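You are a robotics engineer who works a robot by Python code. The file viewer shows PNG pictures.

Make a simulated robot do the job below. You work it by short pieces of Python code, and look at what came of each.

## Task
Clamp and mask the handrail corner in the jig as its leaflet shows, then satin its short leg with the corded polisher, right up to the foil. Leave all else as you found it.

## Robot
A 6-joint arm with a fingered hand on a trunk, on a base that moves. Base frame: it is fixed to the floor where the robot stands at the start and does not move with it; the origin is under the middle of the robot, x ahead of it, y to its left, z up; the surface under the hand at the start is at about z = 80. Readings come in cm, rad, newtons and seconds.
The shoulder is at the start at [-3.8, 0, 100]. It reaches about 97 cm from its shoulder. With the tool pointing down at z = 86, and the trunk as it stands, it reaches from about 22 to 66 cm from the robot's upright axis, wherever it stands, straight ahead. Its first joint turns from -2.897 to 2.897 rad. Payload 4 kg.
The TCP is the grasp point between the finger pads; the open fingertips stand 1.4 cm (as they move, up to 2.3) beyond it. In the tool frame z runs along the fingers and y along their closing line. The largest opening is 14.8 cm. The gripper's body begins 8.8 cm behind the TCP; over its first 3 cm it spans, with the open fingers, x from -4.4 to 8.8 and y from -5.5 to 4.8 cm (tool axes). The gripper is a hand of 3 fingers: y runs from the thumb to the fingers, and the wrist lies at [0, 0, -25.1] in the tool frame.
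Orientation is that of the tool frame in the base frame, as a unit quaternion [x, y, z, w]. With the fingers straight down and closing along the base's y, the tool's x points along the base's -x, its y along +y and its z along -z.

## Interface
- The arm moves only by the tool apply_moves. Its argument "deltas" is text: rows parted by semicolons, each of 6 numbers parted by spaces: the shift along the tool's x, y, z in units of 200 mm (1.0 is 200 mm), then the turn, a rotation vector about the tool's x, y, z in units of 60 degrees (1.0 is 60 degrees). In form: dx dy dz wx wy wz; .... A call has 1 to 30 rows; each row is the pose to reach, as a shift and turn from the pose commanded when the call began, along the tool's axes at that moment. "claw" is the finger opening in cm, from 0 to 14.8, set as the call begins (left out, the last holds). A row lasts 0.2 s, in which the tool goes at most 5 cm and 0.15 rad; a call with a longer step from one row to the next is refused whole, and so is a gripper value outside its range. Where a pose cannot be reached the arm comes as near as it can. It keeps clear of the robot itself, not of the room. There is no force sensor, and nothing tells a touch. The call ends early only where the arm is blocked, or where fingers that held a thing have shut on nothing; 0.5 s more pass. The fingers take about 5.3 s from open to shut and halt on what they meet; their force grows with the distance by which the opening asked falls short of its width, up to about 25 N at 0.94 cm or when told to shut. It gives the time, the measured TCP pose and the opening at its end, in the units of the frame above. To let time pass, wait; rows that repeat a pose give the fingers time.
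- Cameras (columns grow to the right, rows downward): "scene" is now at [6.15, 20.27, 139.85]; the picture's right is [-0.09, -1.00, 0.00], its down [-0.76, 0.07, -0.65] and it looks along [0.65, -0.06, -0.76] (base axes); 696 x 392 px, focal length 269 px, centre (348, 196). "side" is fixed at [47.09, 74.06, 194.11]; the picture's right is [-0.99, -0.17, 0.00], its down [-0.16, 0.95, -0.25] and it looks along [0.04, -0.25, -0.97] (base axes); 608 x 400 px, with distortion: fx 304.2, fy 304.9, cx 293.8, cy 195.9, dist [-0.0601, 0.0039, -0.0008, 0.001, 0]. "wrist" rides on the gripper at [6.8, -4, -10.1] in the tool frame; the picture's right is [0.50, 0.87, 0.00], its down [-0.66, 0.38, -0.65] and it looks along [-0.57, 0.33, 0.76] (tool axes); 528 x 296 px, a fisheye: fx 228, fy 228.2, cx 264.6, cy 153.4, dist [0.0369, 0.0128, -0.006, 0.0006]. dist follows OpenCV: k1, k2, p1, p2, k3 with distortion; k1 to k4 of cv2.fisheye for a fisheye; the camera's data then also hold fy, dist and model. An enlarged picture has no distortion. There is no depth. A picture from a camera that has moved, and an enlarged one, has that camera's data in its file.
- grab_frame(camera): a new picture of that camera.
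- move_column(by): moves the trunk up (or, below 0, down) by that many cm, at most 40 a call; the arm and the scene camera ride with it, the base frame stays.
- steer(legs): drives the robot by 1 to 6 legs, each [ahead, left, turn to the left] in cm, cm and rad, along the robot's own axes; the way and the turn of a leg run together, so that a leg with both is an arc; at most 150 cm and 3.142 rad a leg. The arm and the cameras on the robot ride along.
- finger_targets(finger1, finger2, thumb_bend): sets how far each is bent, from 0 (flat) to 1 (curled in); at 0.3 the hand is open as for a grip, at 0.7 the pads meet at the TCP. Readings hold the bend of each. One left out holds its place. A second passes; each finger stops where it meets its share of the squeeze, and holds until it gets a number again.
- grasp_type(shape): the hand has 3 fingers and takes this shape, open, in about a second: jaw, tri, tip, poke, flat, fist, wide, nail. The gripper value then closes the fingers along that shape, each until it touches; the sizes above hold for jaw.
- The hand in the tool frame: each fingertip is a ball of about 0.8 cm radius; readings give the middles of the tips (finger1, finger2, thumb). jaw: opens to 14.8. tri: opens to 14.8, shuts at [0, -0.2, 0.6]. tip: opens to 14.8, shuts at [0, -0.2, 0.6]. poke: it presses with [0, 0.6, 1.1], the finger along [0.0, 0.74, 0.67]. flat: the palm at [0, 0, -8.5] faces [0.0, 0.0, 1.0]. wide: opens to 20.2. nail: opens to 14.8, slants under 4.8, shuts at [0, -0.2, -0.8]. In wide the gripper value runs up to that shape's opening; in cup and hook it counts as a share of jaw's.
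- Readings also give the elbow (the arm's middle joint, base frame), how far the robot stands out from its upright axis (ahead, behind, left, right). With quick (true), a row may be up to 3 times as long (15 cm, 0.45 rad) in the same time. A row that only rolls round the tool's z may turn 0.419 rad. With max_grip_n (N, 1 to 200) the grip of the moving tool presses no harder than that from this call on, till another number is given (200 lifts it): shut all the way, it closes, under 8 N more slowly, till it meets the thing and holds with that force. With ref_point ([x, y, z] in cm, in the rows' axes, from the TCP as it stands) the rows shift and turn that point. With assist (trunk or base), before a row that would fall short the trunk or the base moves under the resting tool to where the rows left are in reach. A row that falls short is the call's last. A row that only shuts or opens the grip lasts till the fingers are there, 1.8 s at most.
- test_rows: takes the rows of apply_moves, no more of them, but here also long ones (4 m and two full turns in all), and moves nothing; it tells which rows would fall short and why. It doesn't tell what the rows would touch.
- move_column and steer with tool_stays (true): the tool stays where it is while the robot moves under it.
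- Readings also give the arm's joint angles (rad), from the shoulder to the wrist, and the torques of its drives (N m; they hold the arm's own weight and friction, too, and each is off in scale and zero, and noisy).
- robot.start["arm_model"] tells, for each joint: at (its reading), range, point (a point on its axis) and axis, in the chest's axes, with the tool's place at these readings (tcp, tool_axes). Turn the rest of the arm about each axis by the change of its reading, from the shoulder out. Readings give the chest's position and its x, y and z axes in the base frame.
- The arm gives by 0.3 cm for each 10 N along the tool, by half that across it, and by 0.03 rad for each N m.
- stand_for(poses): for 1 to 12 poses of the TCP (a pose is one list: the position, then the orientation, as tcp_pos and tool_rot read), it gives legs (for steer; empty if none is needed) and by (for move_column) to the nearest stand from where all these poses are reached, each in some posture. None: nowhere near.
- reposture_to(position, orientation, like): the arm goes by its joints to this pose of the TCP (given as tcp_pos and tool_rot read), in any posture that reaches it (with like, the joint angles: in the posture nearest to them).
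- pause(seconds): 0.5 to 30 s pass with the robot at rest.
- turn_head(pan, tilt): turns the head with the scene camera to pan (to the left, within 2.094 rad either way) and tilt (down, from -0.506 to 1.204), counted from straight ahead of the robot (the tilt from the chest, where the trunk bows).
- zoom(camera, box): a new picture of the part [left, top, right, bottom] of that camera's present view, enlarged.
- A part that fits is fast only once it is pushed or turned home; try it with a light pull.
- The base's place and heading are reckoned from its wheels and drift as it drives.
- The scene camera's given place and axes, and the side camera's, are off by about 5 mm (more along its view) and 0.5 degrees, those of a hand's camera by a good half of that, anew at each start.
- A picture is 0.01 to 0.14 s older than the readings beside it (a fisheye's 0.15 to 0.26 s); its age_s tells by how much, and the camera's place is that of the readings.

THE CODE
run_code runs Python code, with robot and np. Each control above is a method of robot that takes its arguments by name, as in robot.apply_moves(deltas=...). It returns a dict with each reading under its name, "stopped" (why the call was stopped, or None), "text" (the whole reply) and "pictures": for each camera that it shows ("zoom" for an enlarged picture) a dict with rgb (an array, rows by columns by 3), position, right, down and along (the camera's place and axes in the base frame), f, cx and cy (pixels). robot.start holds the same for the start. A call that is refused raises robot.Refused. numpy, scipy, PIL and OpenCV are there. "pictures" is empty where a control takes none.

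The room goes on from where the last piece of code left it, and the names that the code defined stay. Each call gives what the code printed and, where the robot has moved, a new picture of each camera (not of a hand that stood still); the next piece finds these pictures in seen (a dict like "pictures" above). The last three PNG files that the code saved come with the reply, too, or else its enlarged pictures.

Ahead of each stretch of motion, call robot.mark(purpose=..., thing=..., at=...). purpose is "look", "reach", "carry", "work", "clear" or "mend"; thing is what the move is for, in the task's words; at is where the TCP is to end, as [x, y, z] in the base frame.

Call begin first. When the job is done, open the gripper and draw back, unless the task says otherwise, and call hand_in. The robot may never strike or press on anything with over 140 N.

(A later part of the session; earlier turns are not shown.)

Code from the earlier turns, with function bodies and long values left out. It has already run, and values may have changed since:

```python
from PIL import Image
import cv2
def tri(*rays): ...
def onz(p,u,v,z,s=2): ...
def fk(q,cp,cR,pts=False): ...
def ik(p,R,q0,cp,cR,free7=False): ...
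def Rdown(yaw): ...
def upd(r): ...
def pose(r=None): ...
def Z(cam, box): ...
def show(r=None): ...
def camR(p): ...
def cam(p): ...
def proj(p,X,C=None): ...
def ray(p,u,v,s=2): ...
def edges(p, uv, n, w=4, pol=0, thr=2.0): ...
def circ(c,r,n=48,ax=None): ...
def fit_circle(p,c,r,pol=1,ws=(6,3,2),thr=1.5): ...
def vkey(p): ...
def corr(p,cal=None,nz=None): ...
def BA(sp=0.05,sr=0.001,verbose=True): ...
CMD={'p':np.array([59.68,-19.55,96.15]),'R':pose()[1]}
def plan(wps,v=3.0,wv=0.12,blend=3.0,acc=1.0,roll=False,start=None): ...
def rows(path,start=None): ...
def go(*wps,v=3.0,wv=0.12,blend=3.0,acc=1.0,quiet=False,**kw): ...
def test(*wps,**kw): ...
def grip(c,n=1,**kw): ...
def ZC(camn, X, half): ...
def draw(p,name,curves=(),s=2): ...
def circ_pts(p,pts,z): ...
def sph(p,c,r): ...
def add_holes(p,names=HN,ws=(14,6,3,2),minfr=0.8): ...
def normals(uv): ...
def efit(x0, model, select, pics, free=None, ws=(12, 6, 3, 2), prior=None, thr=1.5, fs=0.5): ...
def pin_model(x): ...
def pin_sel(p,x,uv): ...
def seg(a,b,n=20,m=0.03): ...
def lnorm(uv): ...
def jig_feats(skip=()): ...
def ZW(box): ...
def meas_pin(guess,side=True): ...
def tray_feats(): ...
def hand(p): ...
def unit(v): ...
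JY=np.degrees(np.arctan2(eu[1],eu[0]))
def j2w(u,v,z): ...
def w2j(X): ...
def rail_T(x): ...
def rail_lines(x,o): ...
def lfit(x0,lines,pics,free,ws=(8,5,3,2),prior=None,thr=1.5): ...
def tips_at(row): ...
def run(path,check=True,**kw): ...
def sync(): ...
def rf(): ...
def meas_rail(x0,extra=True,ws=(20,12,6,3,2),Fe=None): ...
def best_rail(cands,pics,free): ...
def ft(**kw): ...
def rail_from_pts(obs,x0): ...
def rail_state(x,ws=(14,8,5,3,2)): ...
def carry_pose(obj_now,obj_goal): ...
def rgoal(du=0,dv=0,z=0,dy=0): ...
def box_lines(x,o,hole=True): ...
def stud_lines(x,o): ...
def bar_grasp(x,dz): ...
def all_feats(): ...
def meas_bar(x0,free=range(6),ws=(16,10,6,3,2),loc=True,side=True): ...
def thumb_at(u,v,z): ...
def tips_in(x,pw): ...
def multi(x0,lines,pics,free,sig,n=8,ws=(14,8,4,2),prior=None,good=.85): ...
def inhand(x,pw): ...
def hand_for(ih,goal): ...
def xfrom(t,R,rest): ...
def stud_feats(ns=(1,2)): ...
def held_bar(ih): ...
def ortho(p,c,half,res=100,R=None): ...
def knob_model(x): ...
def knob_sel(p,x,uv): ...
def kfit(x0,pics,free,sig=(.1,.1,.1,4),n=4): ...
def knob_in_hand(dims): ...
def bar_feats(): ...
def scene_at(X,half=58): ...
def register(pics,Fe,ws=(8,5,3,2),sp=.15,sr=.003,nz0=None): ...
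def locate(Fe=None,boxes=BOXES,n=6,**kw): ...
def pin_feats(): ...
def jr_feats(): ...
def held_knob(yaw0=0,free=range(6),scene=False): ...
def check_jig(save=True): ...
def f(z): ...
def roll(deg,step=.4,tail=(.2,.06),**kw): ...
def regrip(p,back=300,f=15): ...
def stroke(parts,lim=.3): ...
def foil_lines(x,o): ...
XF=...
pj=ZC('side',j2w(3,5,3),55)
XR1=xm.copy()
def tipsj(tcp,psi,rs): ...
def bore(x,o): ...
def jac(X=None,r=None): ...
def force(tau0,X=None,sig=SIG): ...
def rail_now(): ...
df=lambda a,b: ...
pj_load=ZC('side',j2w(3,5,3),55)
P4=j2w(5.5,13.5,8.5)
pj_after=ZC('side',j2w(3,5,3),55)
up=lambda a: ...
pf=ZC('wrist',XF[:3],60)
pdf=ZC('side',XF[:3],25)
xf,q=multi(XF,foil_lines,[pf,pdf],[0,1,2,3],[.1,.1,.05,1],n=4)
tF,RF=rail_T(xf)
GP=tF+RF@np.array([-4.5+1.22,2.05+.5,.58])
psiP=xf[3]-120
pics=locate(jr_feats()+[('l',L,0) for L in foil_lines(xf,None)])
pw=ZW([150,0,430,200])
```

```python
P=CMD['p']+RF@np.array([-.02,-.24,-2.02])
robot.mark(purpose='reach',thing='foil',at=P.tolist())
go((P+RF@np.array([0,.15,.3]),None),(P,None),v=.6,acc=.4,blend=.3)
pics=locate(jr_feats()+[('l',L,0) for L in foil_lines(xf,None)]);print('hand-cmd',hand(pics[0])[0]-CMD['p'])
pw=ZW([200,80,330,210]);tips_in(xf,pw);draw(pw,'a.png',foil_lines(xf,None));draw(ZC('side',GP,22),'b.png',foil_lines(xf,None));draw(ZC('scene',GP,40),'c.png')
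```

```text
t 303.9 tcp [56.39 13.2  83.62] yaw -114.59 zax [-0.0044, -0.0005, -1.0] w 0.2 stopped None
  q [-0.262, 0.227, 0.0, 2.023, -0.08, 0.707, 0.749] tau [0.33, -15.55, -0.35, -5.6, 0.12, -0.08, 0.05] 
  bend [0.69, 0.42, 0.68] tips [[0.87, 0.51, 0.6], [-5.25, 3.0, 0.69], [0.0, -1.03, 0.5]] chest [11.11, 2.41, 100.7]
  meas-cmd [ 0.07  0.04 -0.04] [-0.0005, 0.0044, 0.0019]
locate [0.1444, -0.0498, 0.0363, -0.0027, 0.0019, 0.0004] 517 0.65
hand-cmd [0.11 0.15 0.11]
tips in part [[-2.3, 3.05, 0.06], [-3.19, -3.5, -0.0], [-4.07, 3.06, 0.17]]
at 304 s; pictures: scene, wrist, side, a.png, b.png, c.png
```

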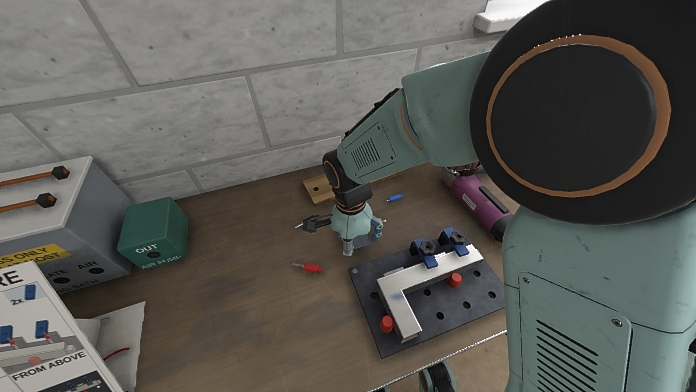

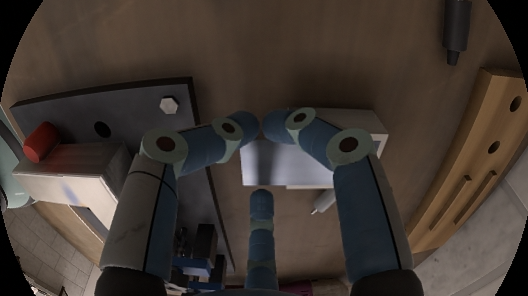

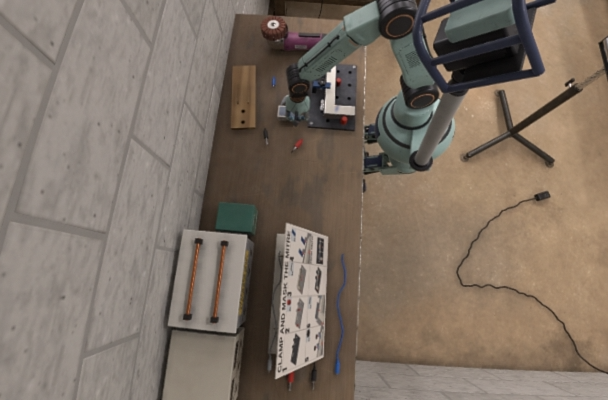

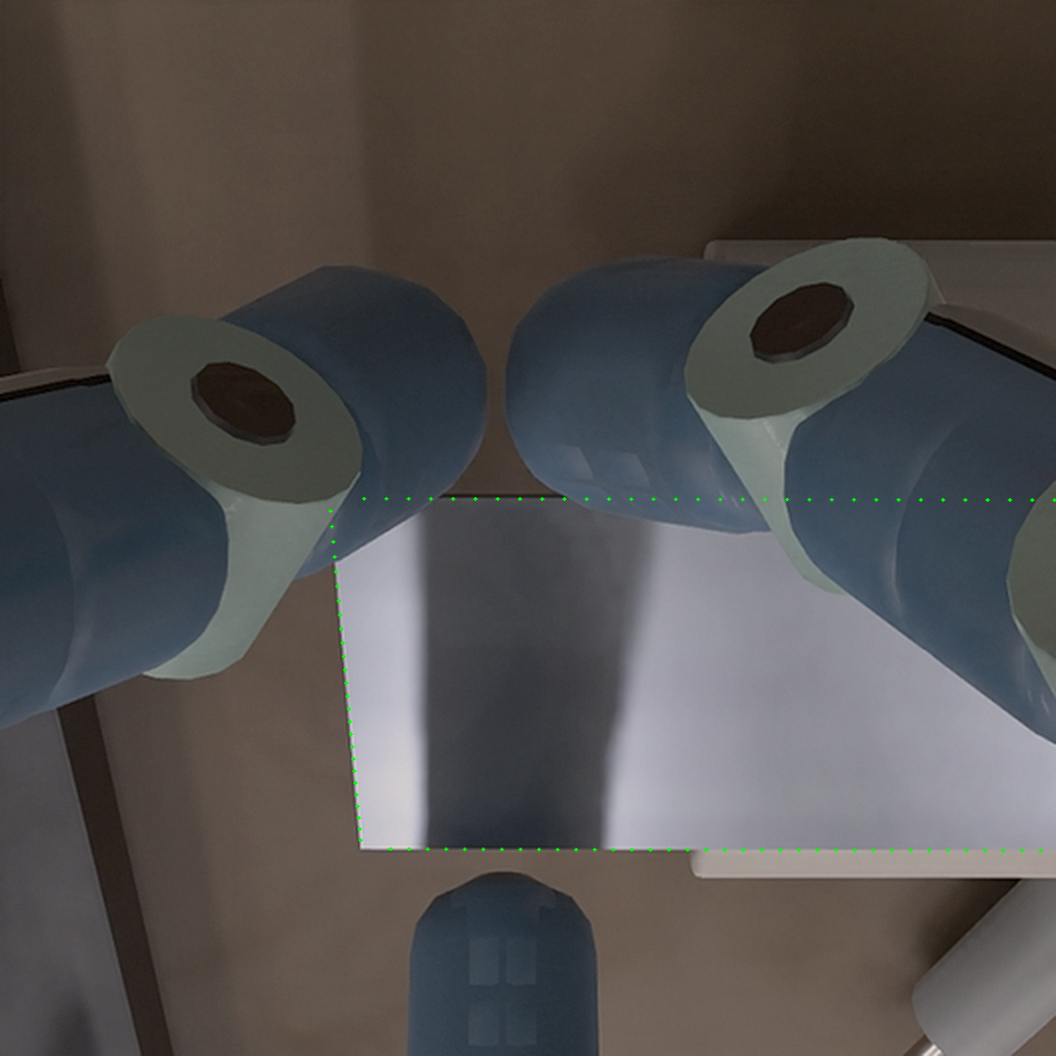

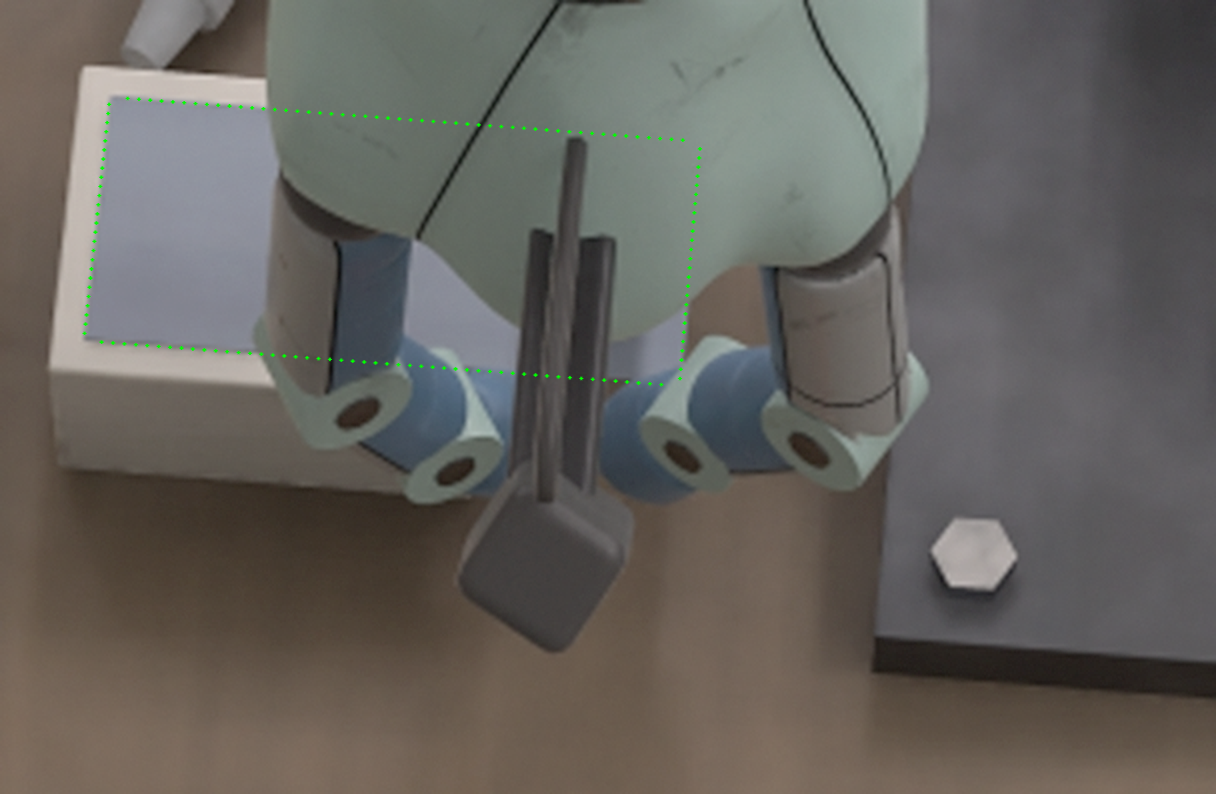

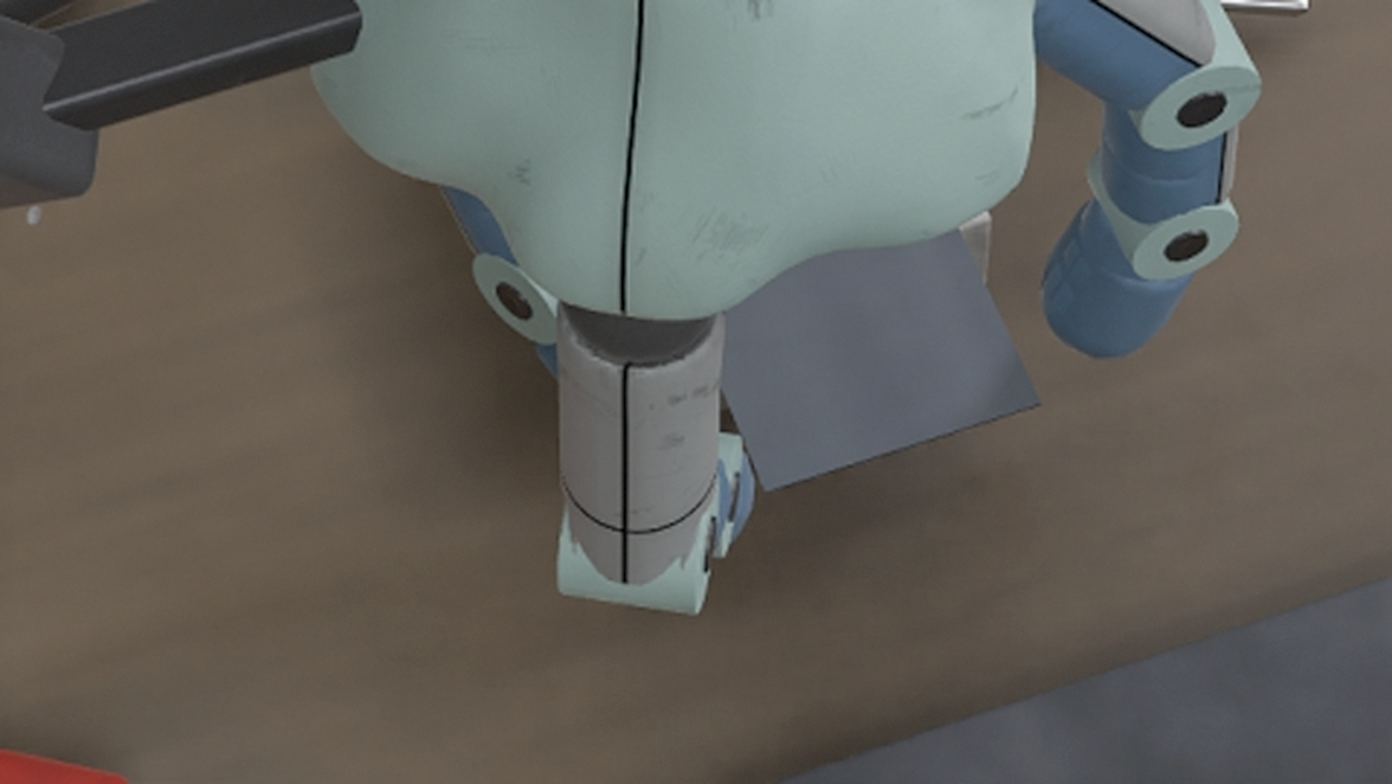

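```python
P=CMD['p']+RF@np.array([0,-.17,-.16])
go((P,None),v=.4,acc=.4,max_grip_n=5)
ft(finger2=.49)
pics=locate(jr_feats());print('hand-cmd',hand(pics[0])[0]-CMD['p'])
pw=ZW([200,80,330,210]);pdf=ZC('side',GP,22);psf=scene_at(GP,40)
x2,q=multi(xf,foil_lines,[pw,pdf,psf],[0,1,2,3,4,5],[.1,.15,.05,2],n=6);print(x2,x2[4:6]*57.3,q)
tips_in(x2,pw);draw(pw,'a.png',foil_lines(x2,None));draw(pdf,'b.png',foil_lines(x2,None));draw(psf,'c.png',foil_lines(x2,None))
```

```text
t 304.5 tcp [56.45 12.94 83.54] yaw -114.59 zax [-0.0044, -0.0005, -1.0] w 0.2 stopped None
  q [-0.257, 0.232, 0.0, 2.023, -0.079, 0.702, 0.744] tau [-0.03, -15.26, -0.45, -6.09, 0.04, -0.02, 0.15] 
  bend [0.69, 0.42, 0.68] tips [[0.87, 0.51, 0.6], [-5.25, 3.0, 0.69], [0.0, -1.03, 0.5]] chest [11.11, 2.4, 100.7]
  meas-cmd [ 0.11 -0.05  0.04] [-0.0005, 0.0044, 0.0019]
t 305.7 tcp [56.45 12.91 83.53] yaw -114.59 zax [-0.0044, -0.0005, -1.0] w 0.2 stopped None
  q [-0.257, 0.232, 0.0, 2.023, -0.08, 0.702, 0.744] tau [-0.86, -15.81, -0.43, -5.85, 0.31, -0.11, 0.07] 
  bend [0.69, 0.47, 0.68] tips [[0.87, 0.51, 0.6], [-4.47, 2.49, 0.58], [0.0, -1.03, 0.5]] chest [11.11, 2.39, 100.7]
locate [0.0583, -0.0734, -0.1193, -0.0027, -0.001, 0.0005] 313 0.69
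hand-cmd [ 0.08  0.08 -0.08]
[59.76 11.12 83.51  5.16 -0.01 -0.06  8.99  4.11] [-0.41 -3.68] (163, 0.69)
tips in part [[-2.32, 2.75, -0.52], [-3.24, -2.87, -0.46], [-4.08, 2.75, -0.31]]
at 306 s; pictures: scene, wrist, side, a.png, b.png, c.png
```

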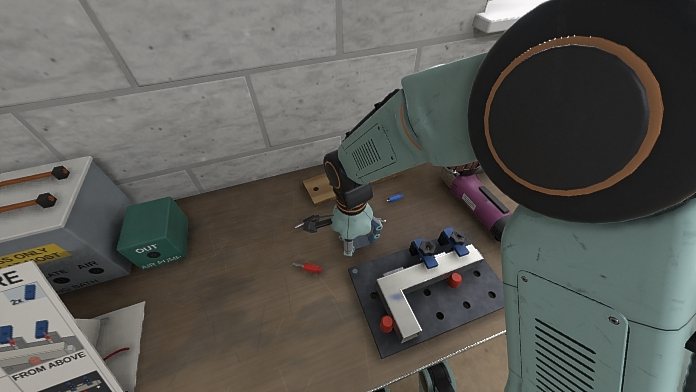

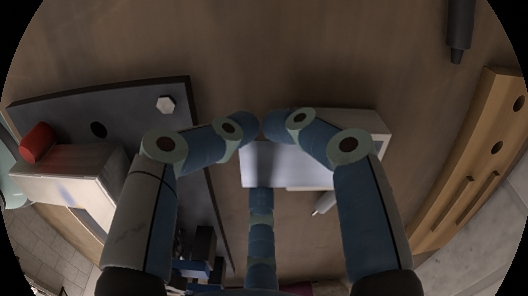

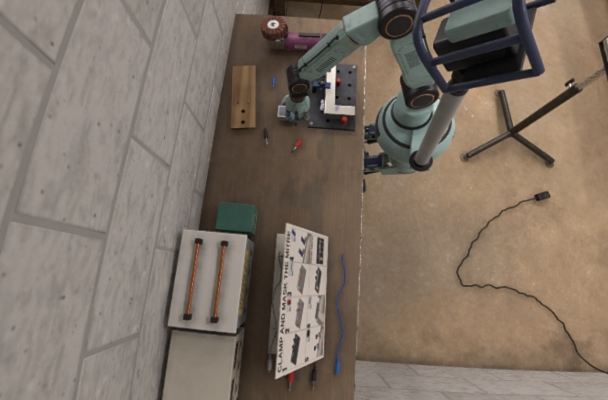

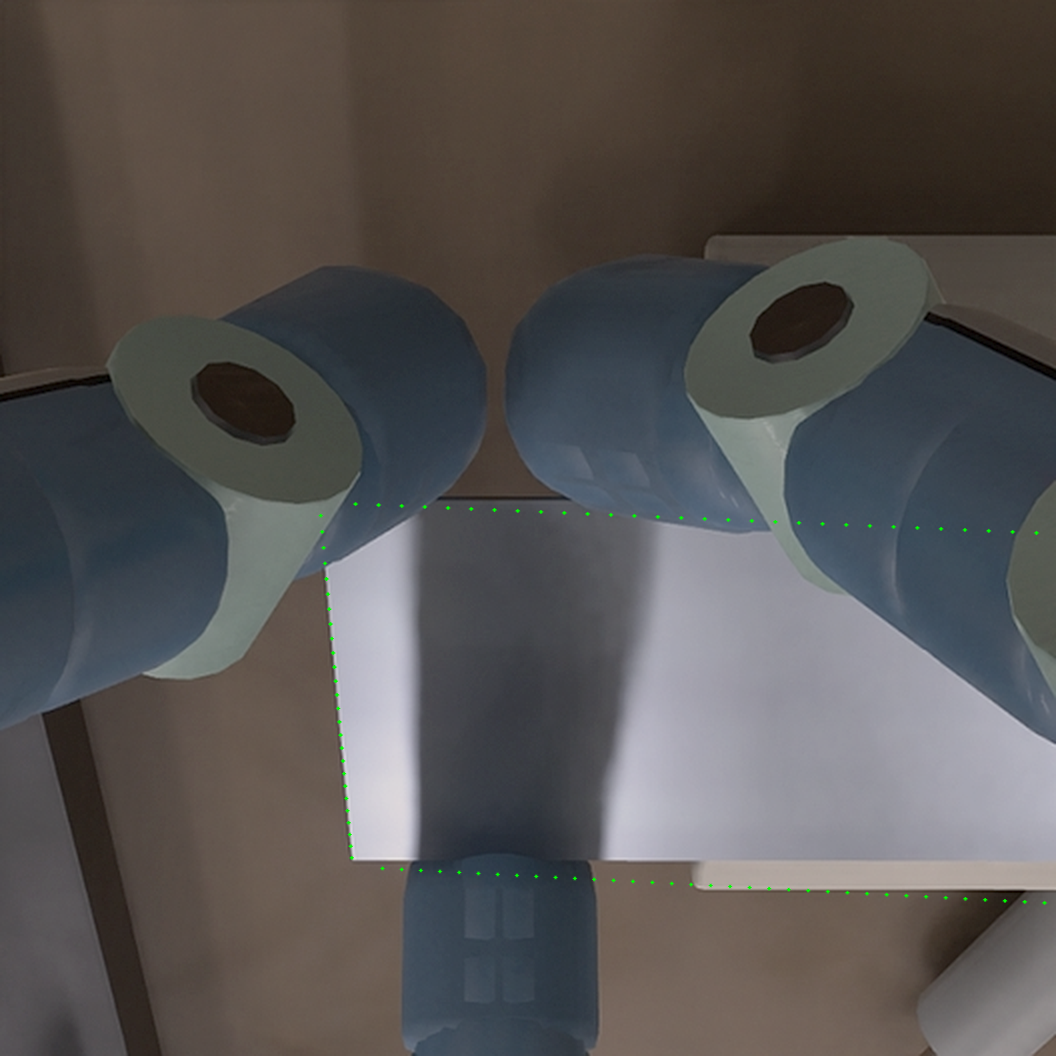

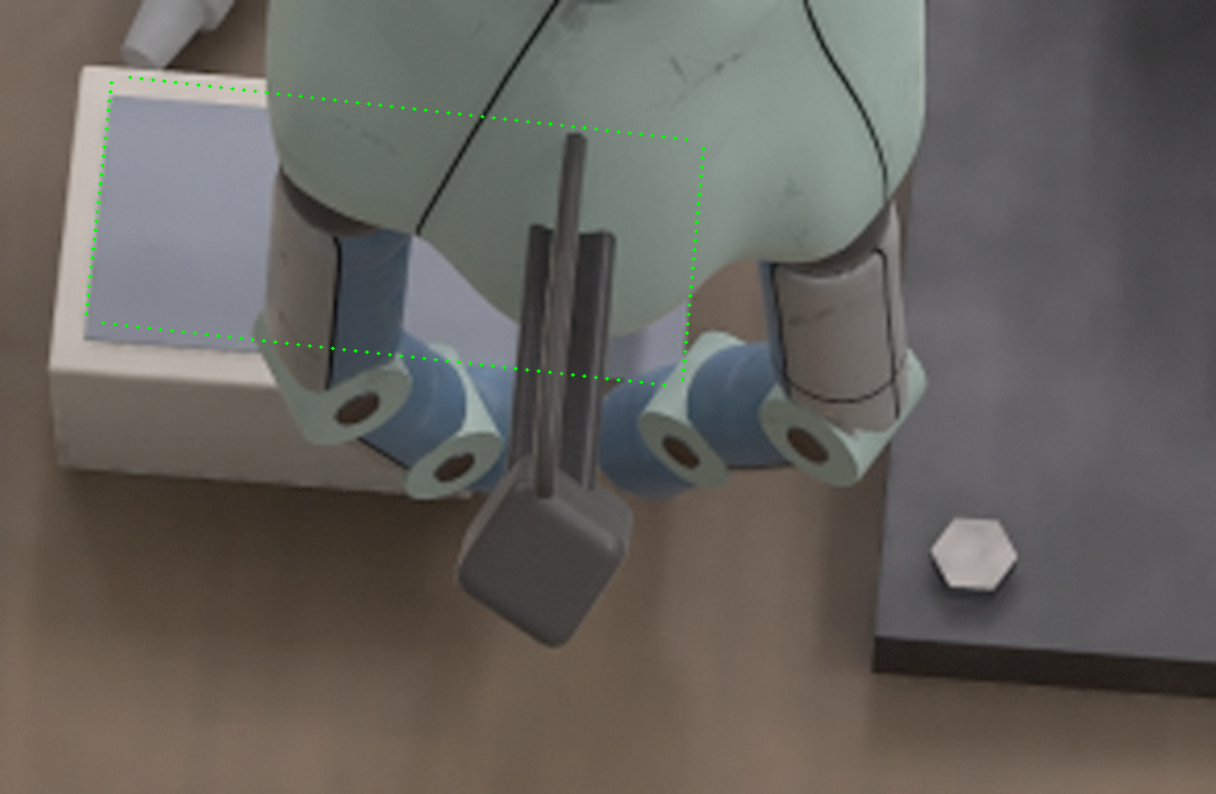

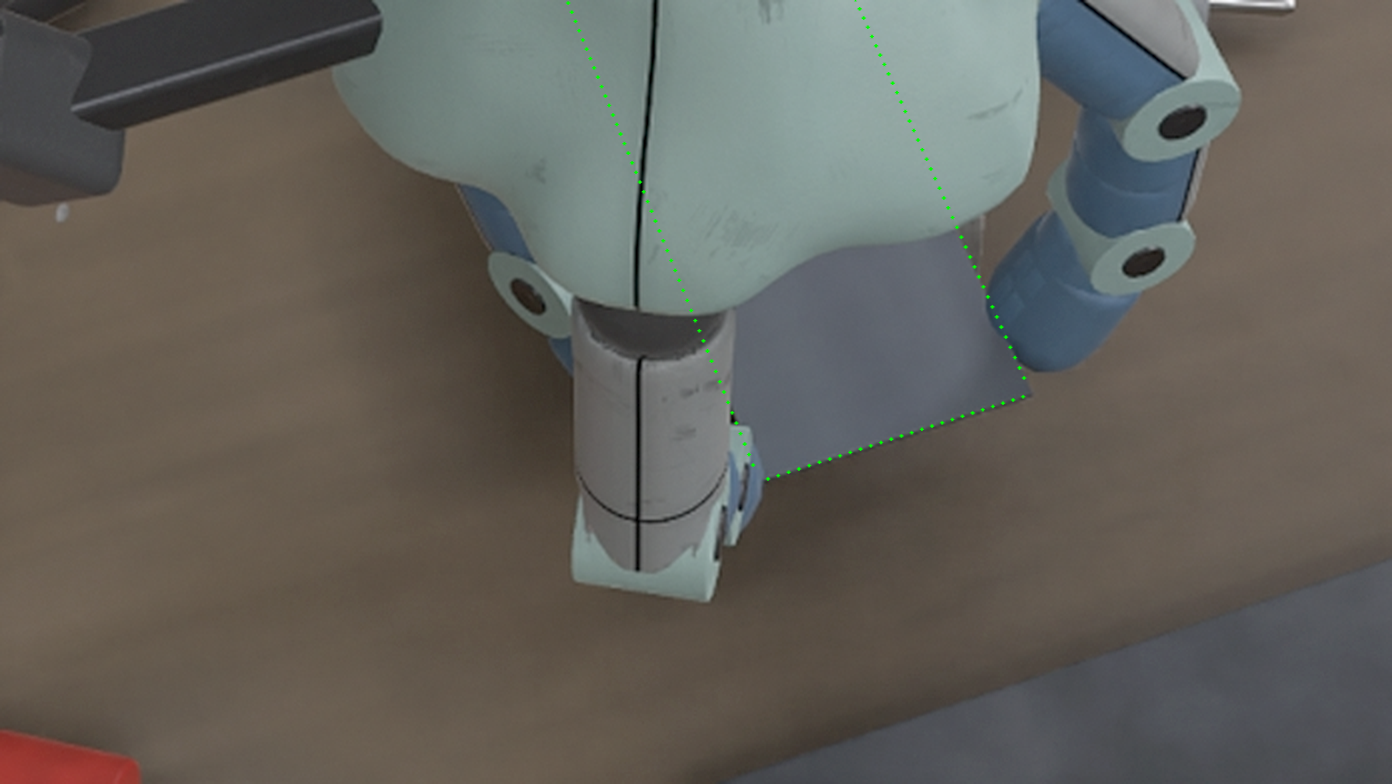

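```python
pw0=pw;pd0=pdf
ft(finger2=.54)
pics=locate(jr_feats());print('hand-cmd',hand(pics[0])[0]-CMD['p'])
pw=ZW([200,80,330,210]);pdf=ZC('side',GP,22);psf=scene_at(GP,40)
x2,q=lfit(xf,foil_lines,[pw,pdf,psf],[0,1,2,3,4,5],ws=(5,3,2));print(x2,x2[4:6]*57.3,q)
tips_in(x2,pw);draw(pw,'a.png',foil_lines(x2,None));Image.fromarray(np.vstack([df(pw,pw0),df(pdf,pd0)[:,:528]])).save('b.png');draw(psf,'c.png',foil_lines(x2,None))
```

```text
t 306.6 tcp [56.45 12.91 83.53] yaw -114.59 zax [-0.0044, -0.0005, -1.0] w 0.21 stopped None
  q [-0.257, 0.232, 0.0, 2.023, -0.079, 0.702, 0.744] tau [-1.62, -15.96, -0.44, -6.01, 0.36, -0.16, 0.11] 
  bend [0.69, 0.47, 0.68] tips [[0.87, 0.51, 0.6], [-4.25, 2.54, 0.66], [0.0, -1.03, 0.5]] chest [11.11, 2.39, 100.7]
locate [0.0592, -0.0875, -0.1206, -0.0026, -0.001, 0.0002] 311 0.7
hand-cmd [ 0.07  0.06 -0.08]
[59.78 11.09 83.12  4.68  0.    0.01  8.99  4.11] [0.02 0.66] (209, 0.43)
tips in part [[-2.32, 2.74, -0.33], [-3.05, -2.72, -0.38], [-4.09, 2.73, -0.25]]
at 307 s; pictures: scene, wrist, side, a.png, b.png, c.png
```

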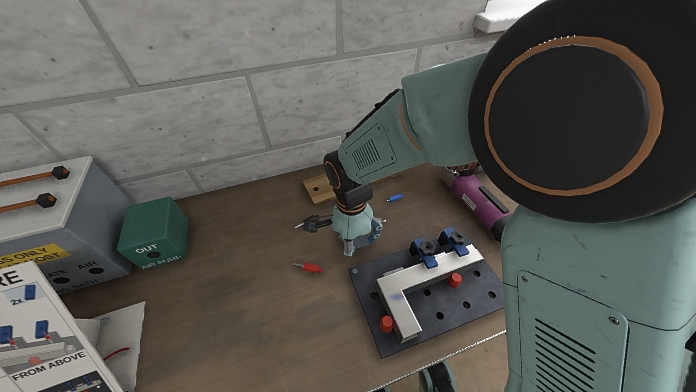

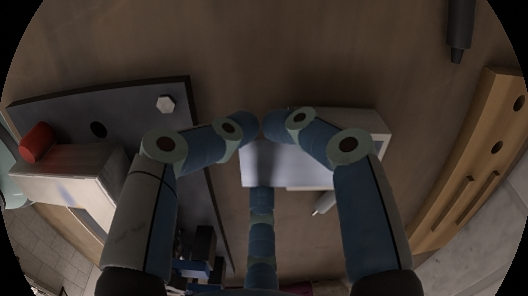

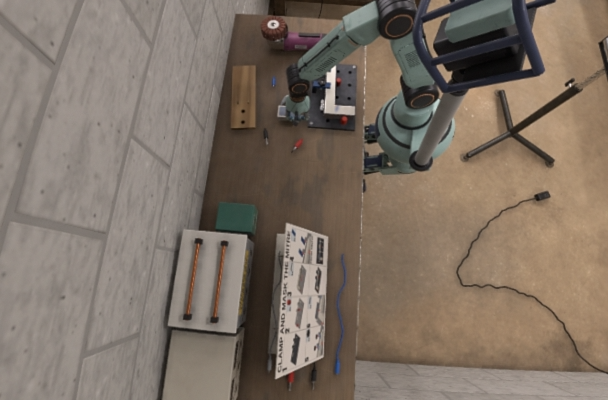

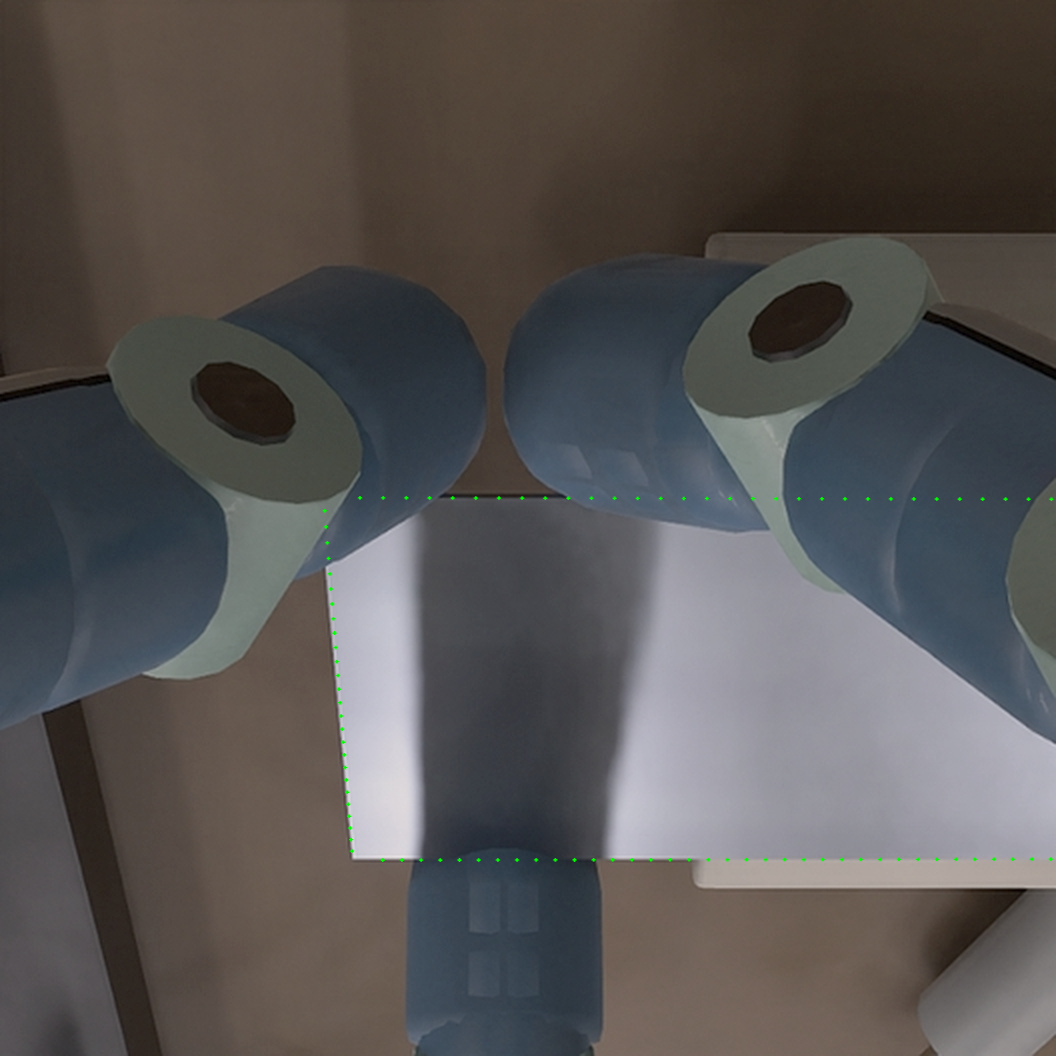

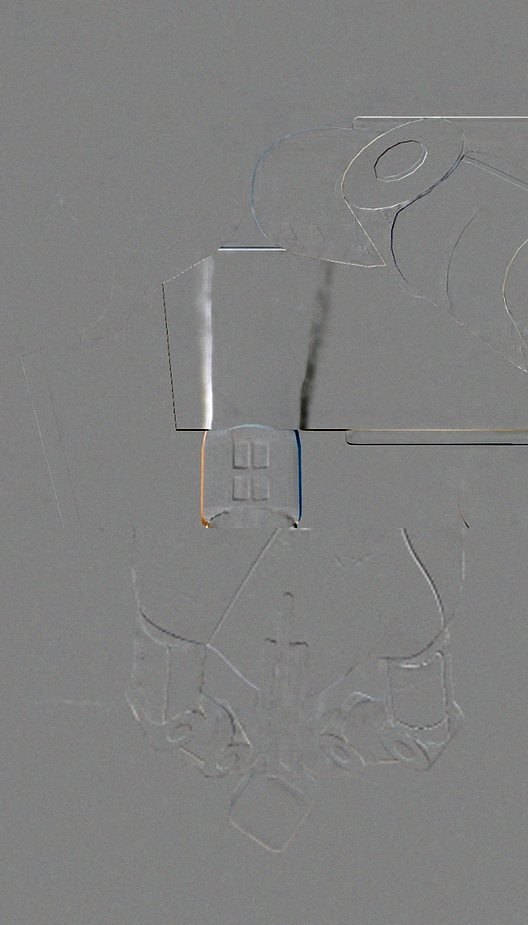

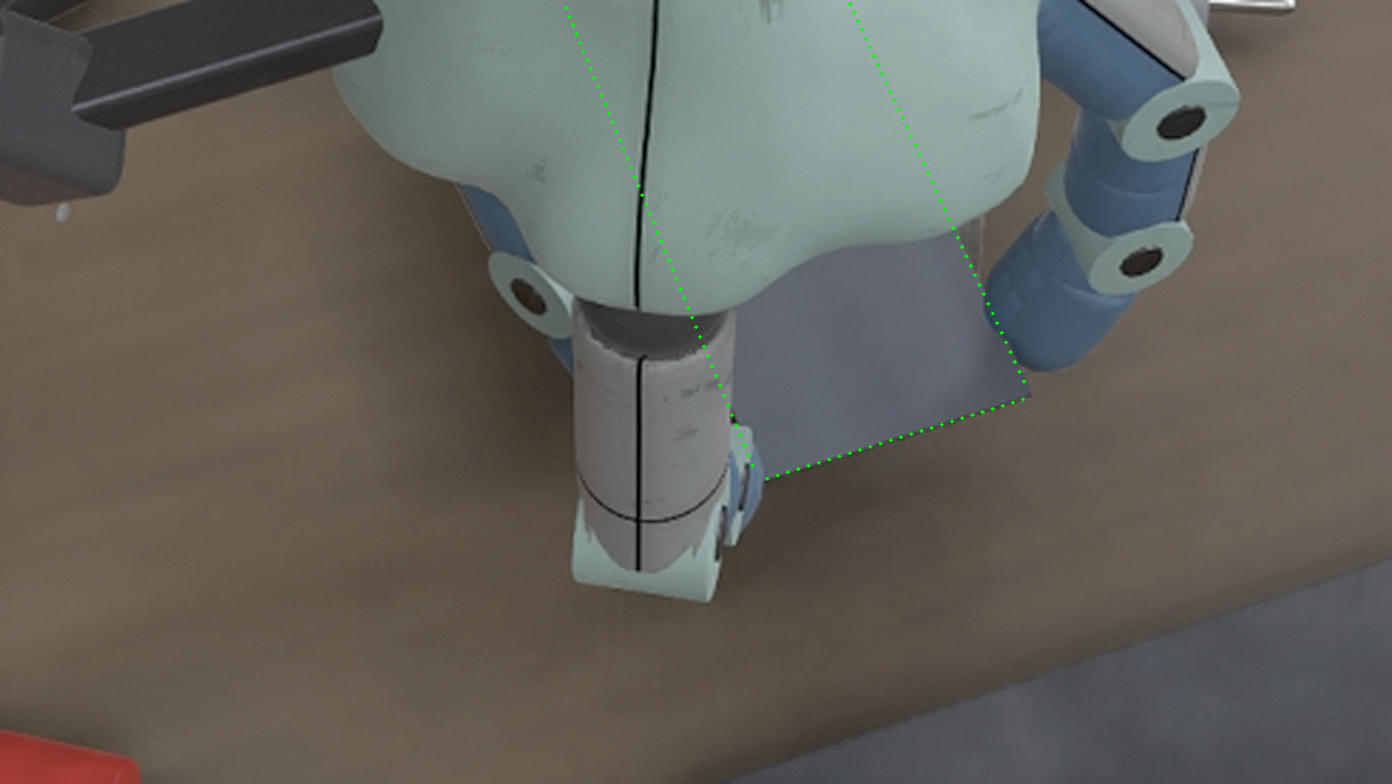

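```python
pw0=pw;pd0=pdf
go((CMD['p']+RF@np.array([0,-.08,0.03]),None),v=.4,acc=.4,max_grip_n=12)
ft(finger2=.66)
pics=locate(jr_feats());print('hand-cmd',hand(pics[0])[0]-CMD['p'])
pw=ZW([200,80,330,210]);pdf=ZC('side',GP,22);psf=scene_at(GP,40)
tips_in(xf,pw);draw(pw,'a.png',foil_lines(xf,None));Image.fromarray(np.vstack([df(pw,pw0),df(pdf,pd0)[:,:528]])).save('b.png');draw(psf,'c.png',foil_lines(xf,None))
```

```text
t 307.3 tcp [56.43 12.99 83.6 ] yaw -114.65 zax [-0.0044, -0.0005, -1.0] w 0.22 stopped None
  q [-0.255, 0.23, 0.0, 2.025, -0.079, 0.702, 0.74] tau [-1.1, -15.49, -0.43, -6.04, 0.1, -0.05, 0.14] 
  bend [0.69, 0.48, 0.69] tips [[0.91, 0.44, 0.64], [-4.25, 2.54, 0.66], [0.0, -1.03, 0.5]] chest [11.11, 2.41, 100.7]
  meas-cmd [0.08 0.08 0.07] [-0.0005, 0.0044, 0.0009]
t 308.6 tcp [56.45 13.   83.62] yaw -114.50 zax [-0.0017, -0.0011, -1.0] w 0.15 stopped None
  q [-0.255, 0.229, 0.0, 2.025, -0.079, 0.702, 0.74] tau [-0.06, -15.24, -0.43, -5.95, 0.07, 0.03, 0.14] 
  bend [0.68, 0.51, 0.68] tips [[1.07, 0.34, 0.67], [-3.67, 2.17, 0.69], [0.0, -1.03, 0.5]] chest [11.11, 2.41, 100.7]
locate [-0.0598, -0.0878, 0.0106, -0.0031, 0.0005, 0.0006] 313 0.69
hand-cmd [ 0.04  0.06 -0.06]
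tips in part [[-2.42, 2.97, -0.3], [-3.19, -2.05, -0.3], [-4.14, 2.73, -0.13]]
at 309 s; pictures: scene, wrist, side, a.png, b.png, c.png
```

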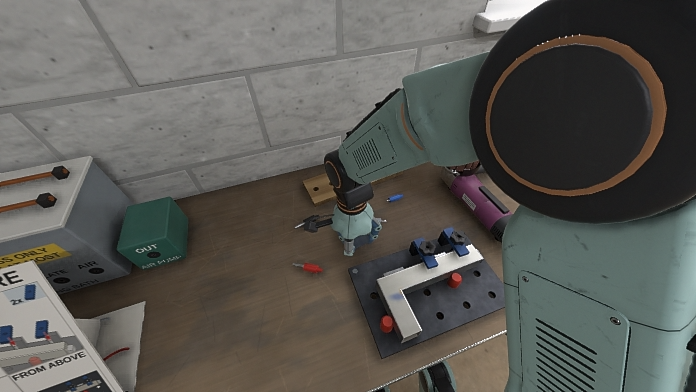

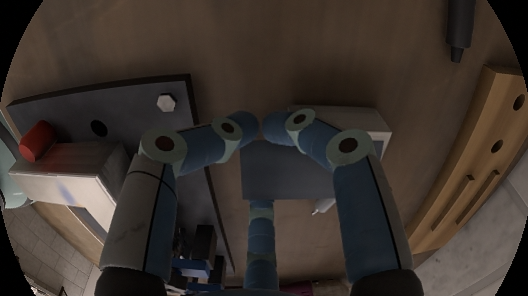

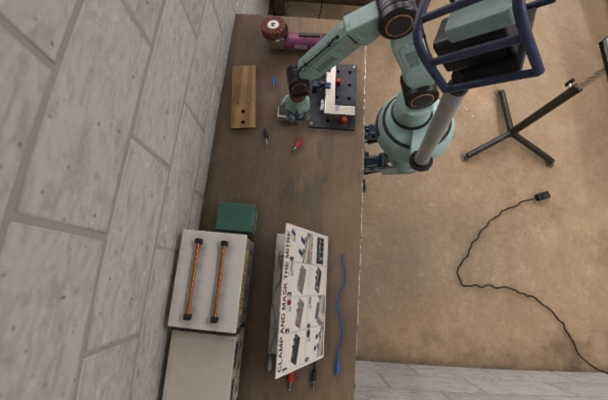

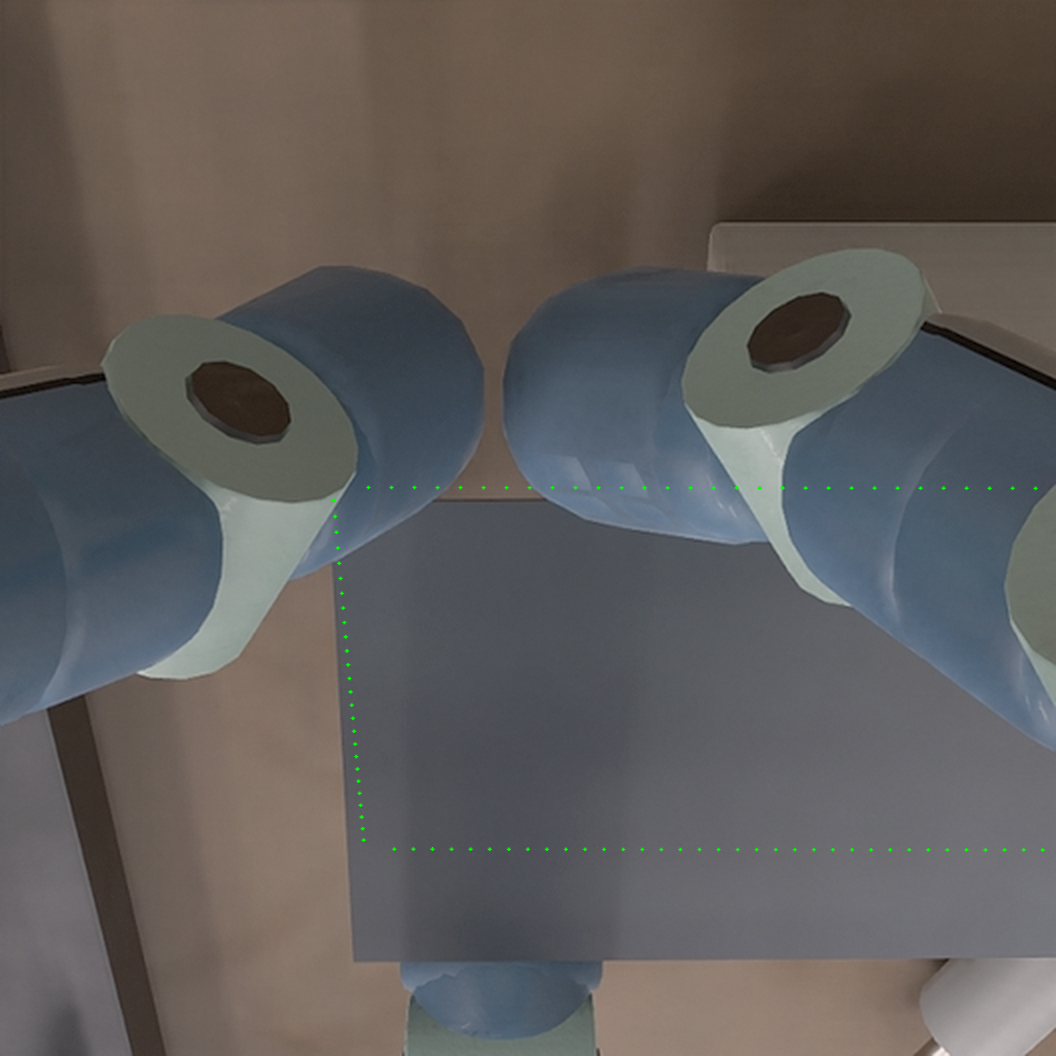

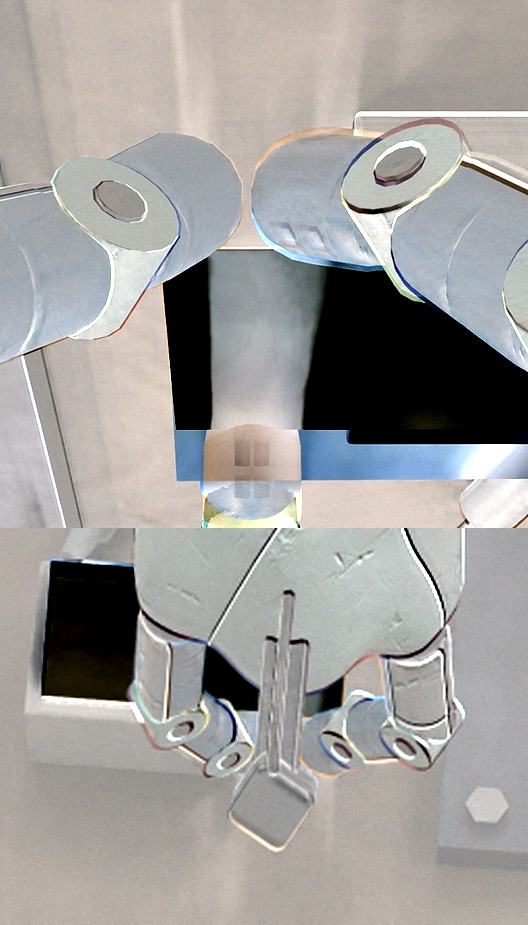

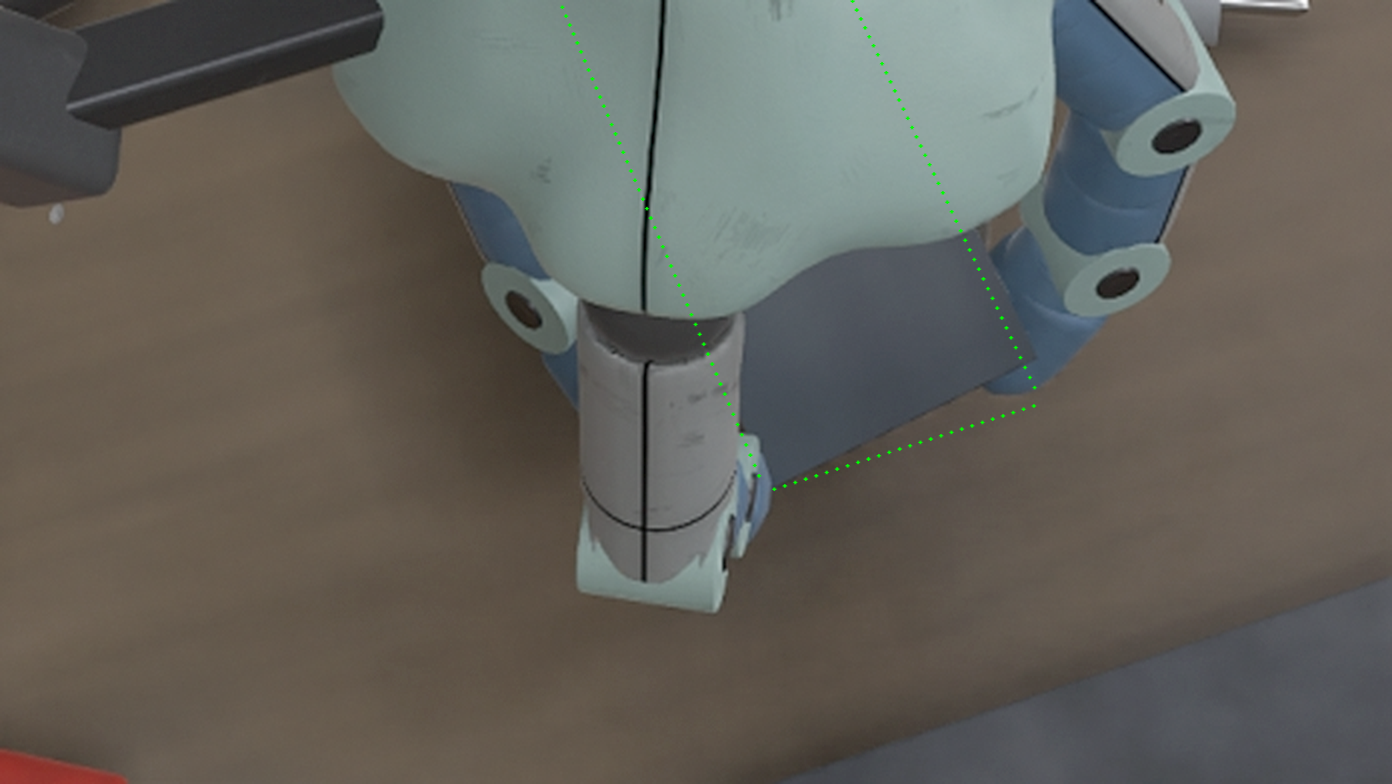

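```python
pw2=ZW([220,90,400,230]);pdf=ZC('side',GP,22)
x0=xf.copy();x0[4]=-.33;x0[2]+=.7
x2,q=multi(x0,foil_lines,[pw,pw2,pdf,psf],[0,1,2,3,4,5],[.05,.1,.1,.5,.03,.005],n=12);print(x2,x2[4:6]*57.3,q)
tips_in(x2,pw);draw(pw2,'a.png',foil_lines(x2,None));draw(pdf,'b.png',foil_lines(x2,None));draw(psf,'c.png',foil_lines(x2,None))
```

```text
[59.81 11.09 83.76  5.29 -0.32  0.01  8.99  4.11] [-18.54   0.58] (300, 0.66)
tips in part [[-2.41, 3.11, -0.0], [-3.17, -1.66, -1.6], [-4.13, 2.82, 0.07]]
at 309 s; pictures: a.png, b.png, c.png
```

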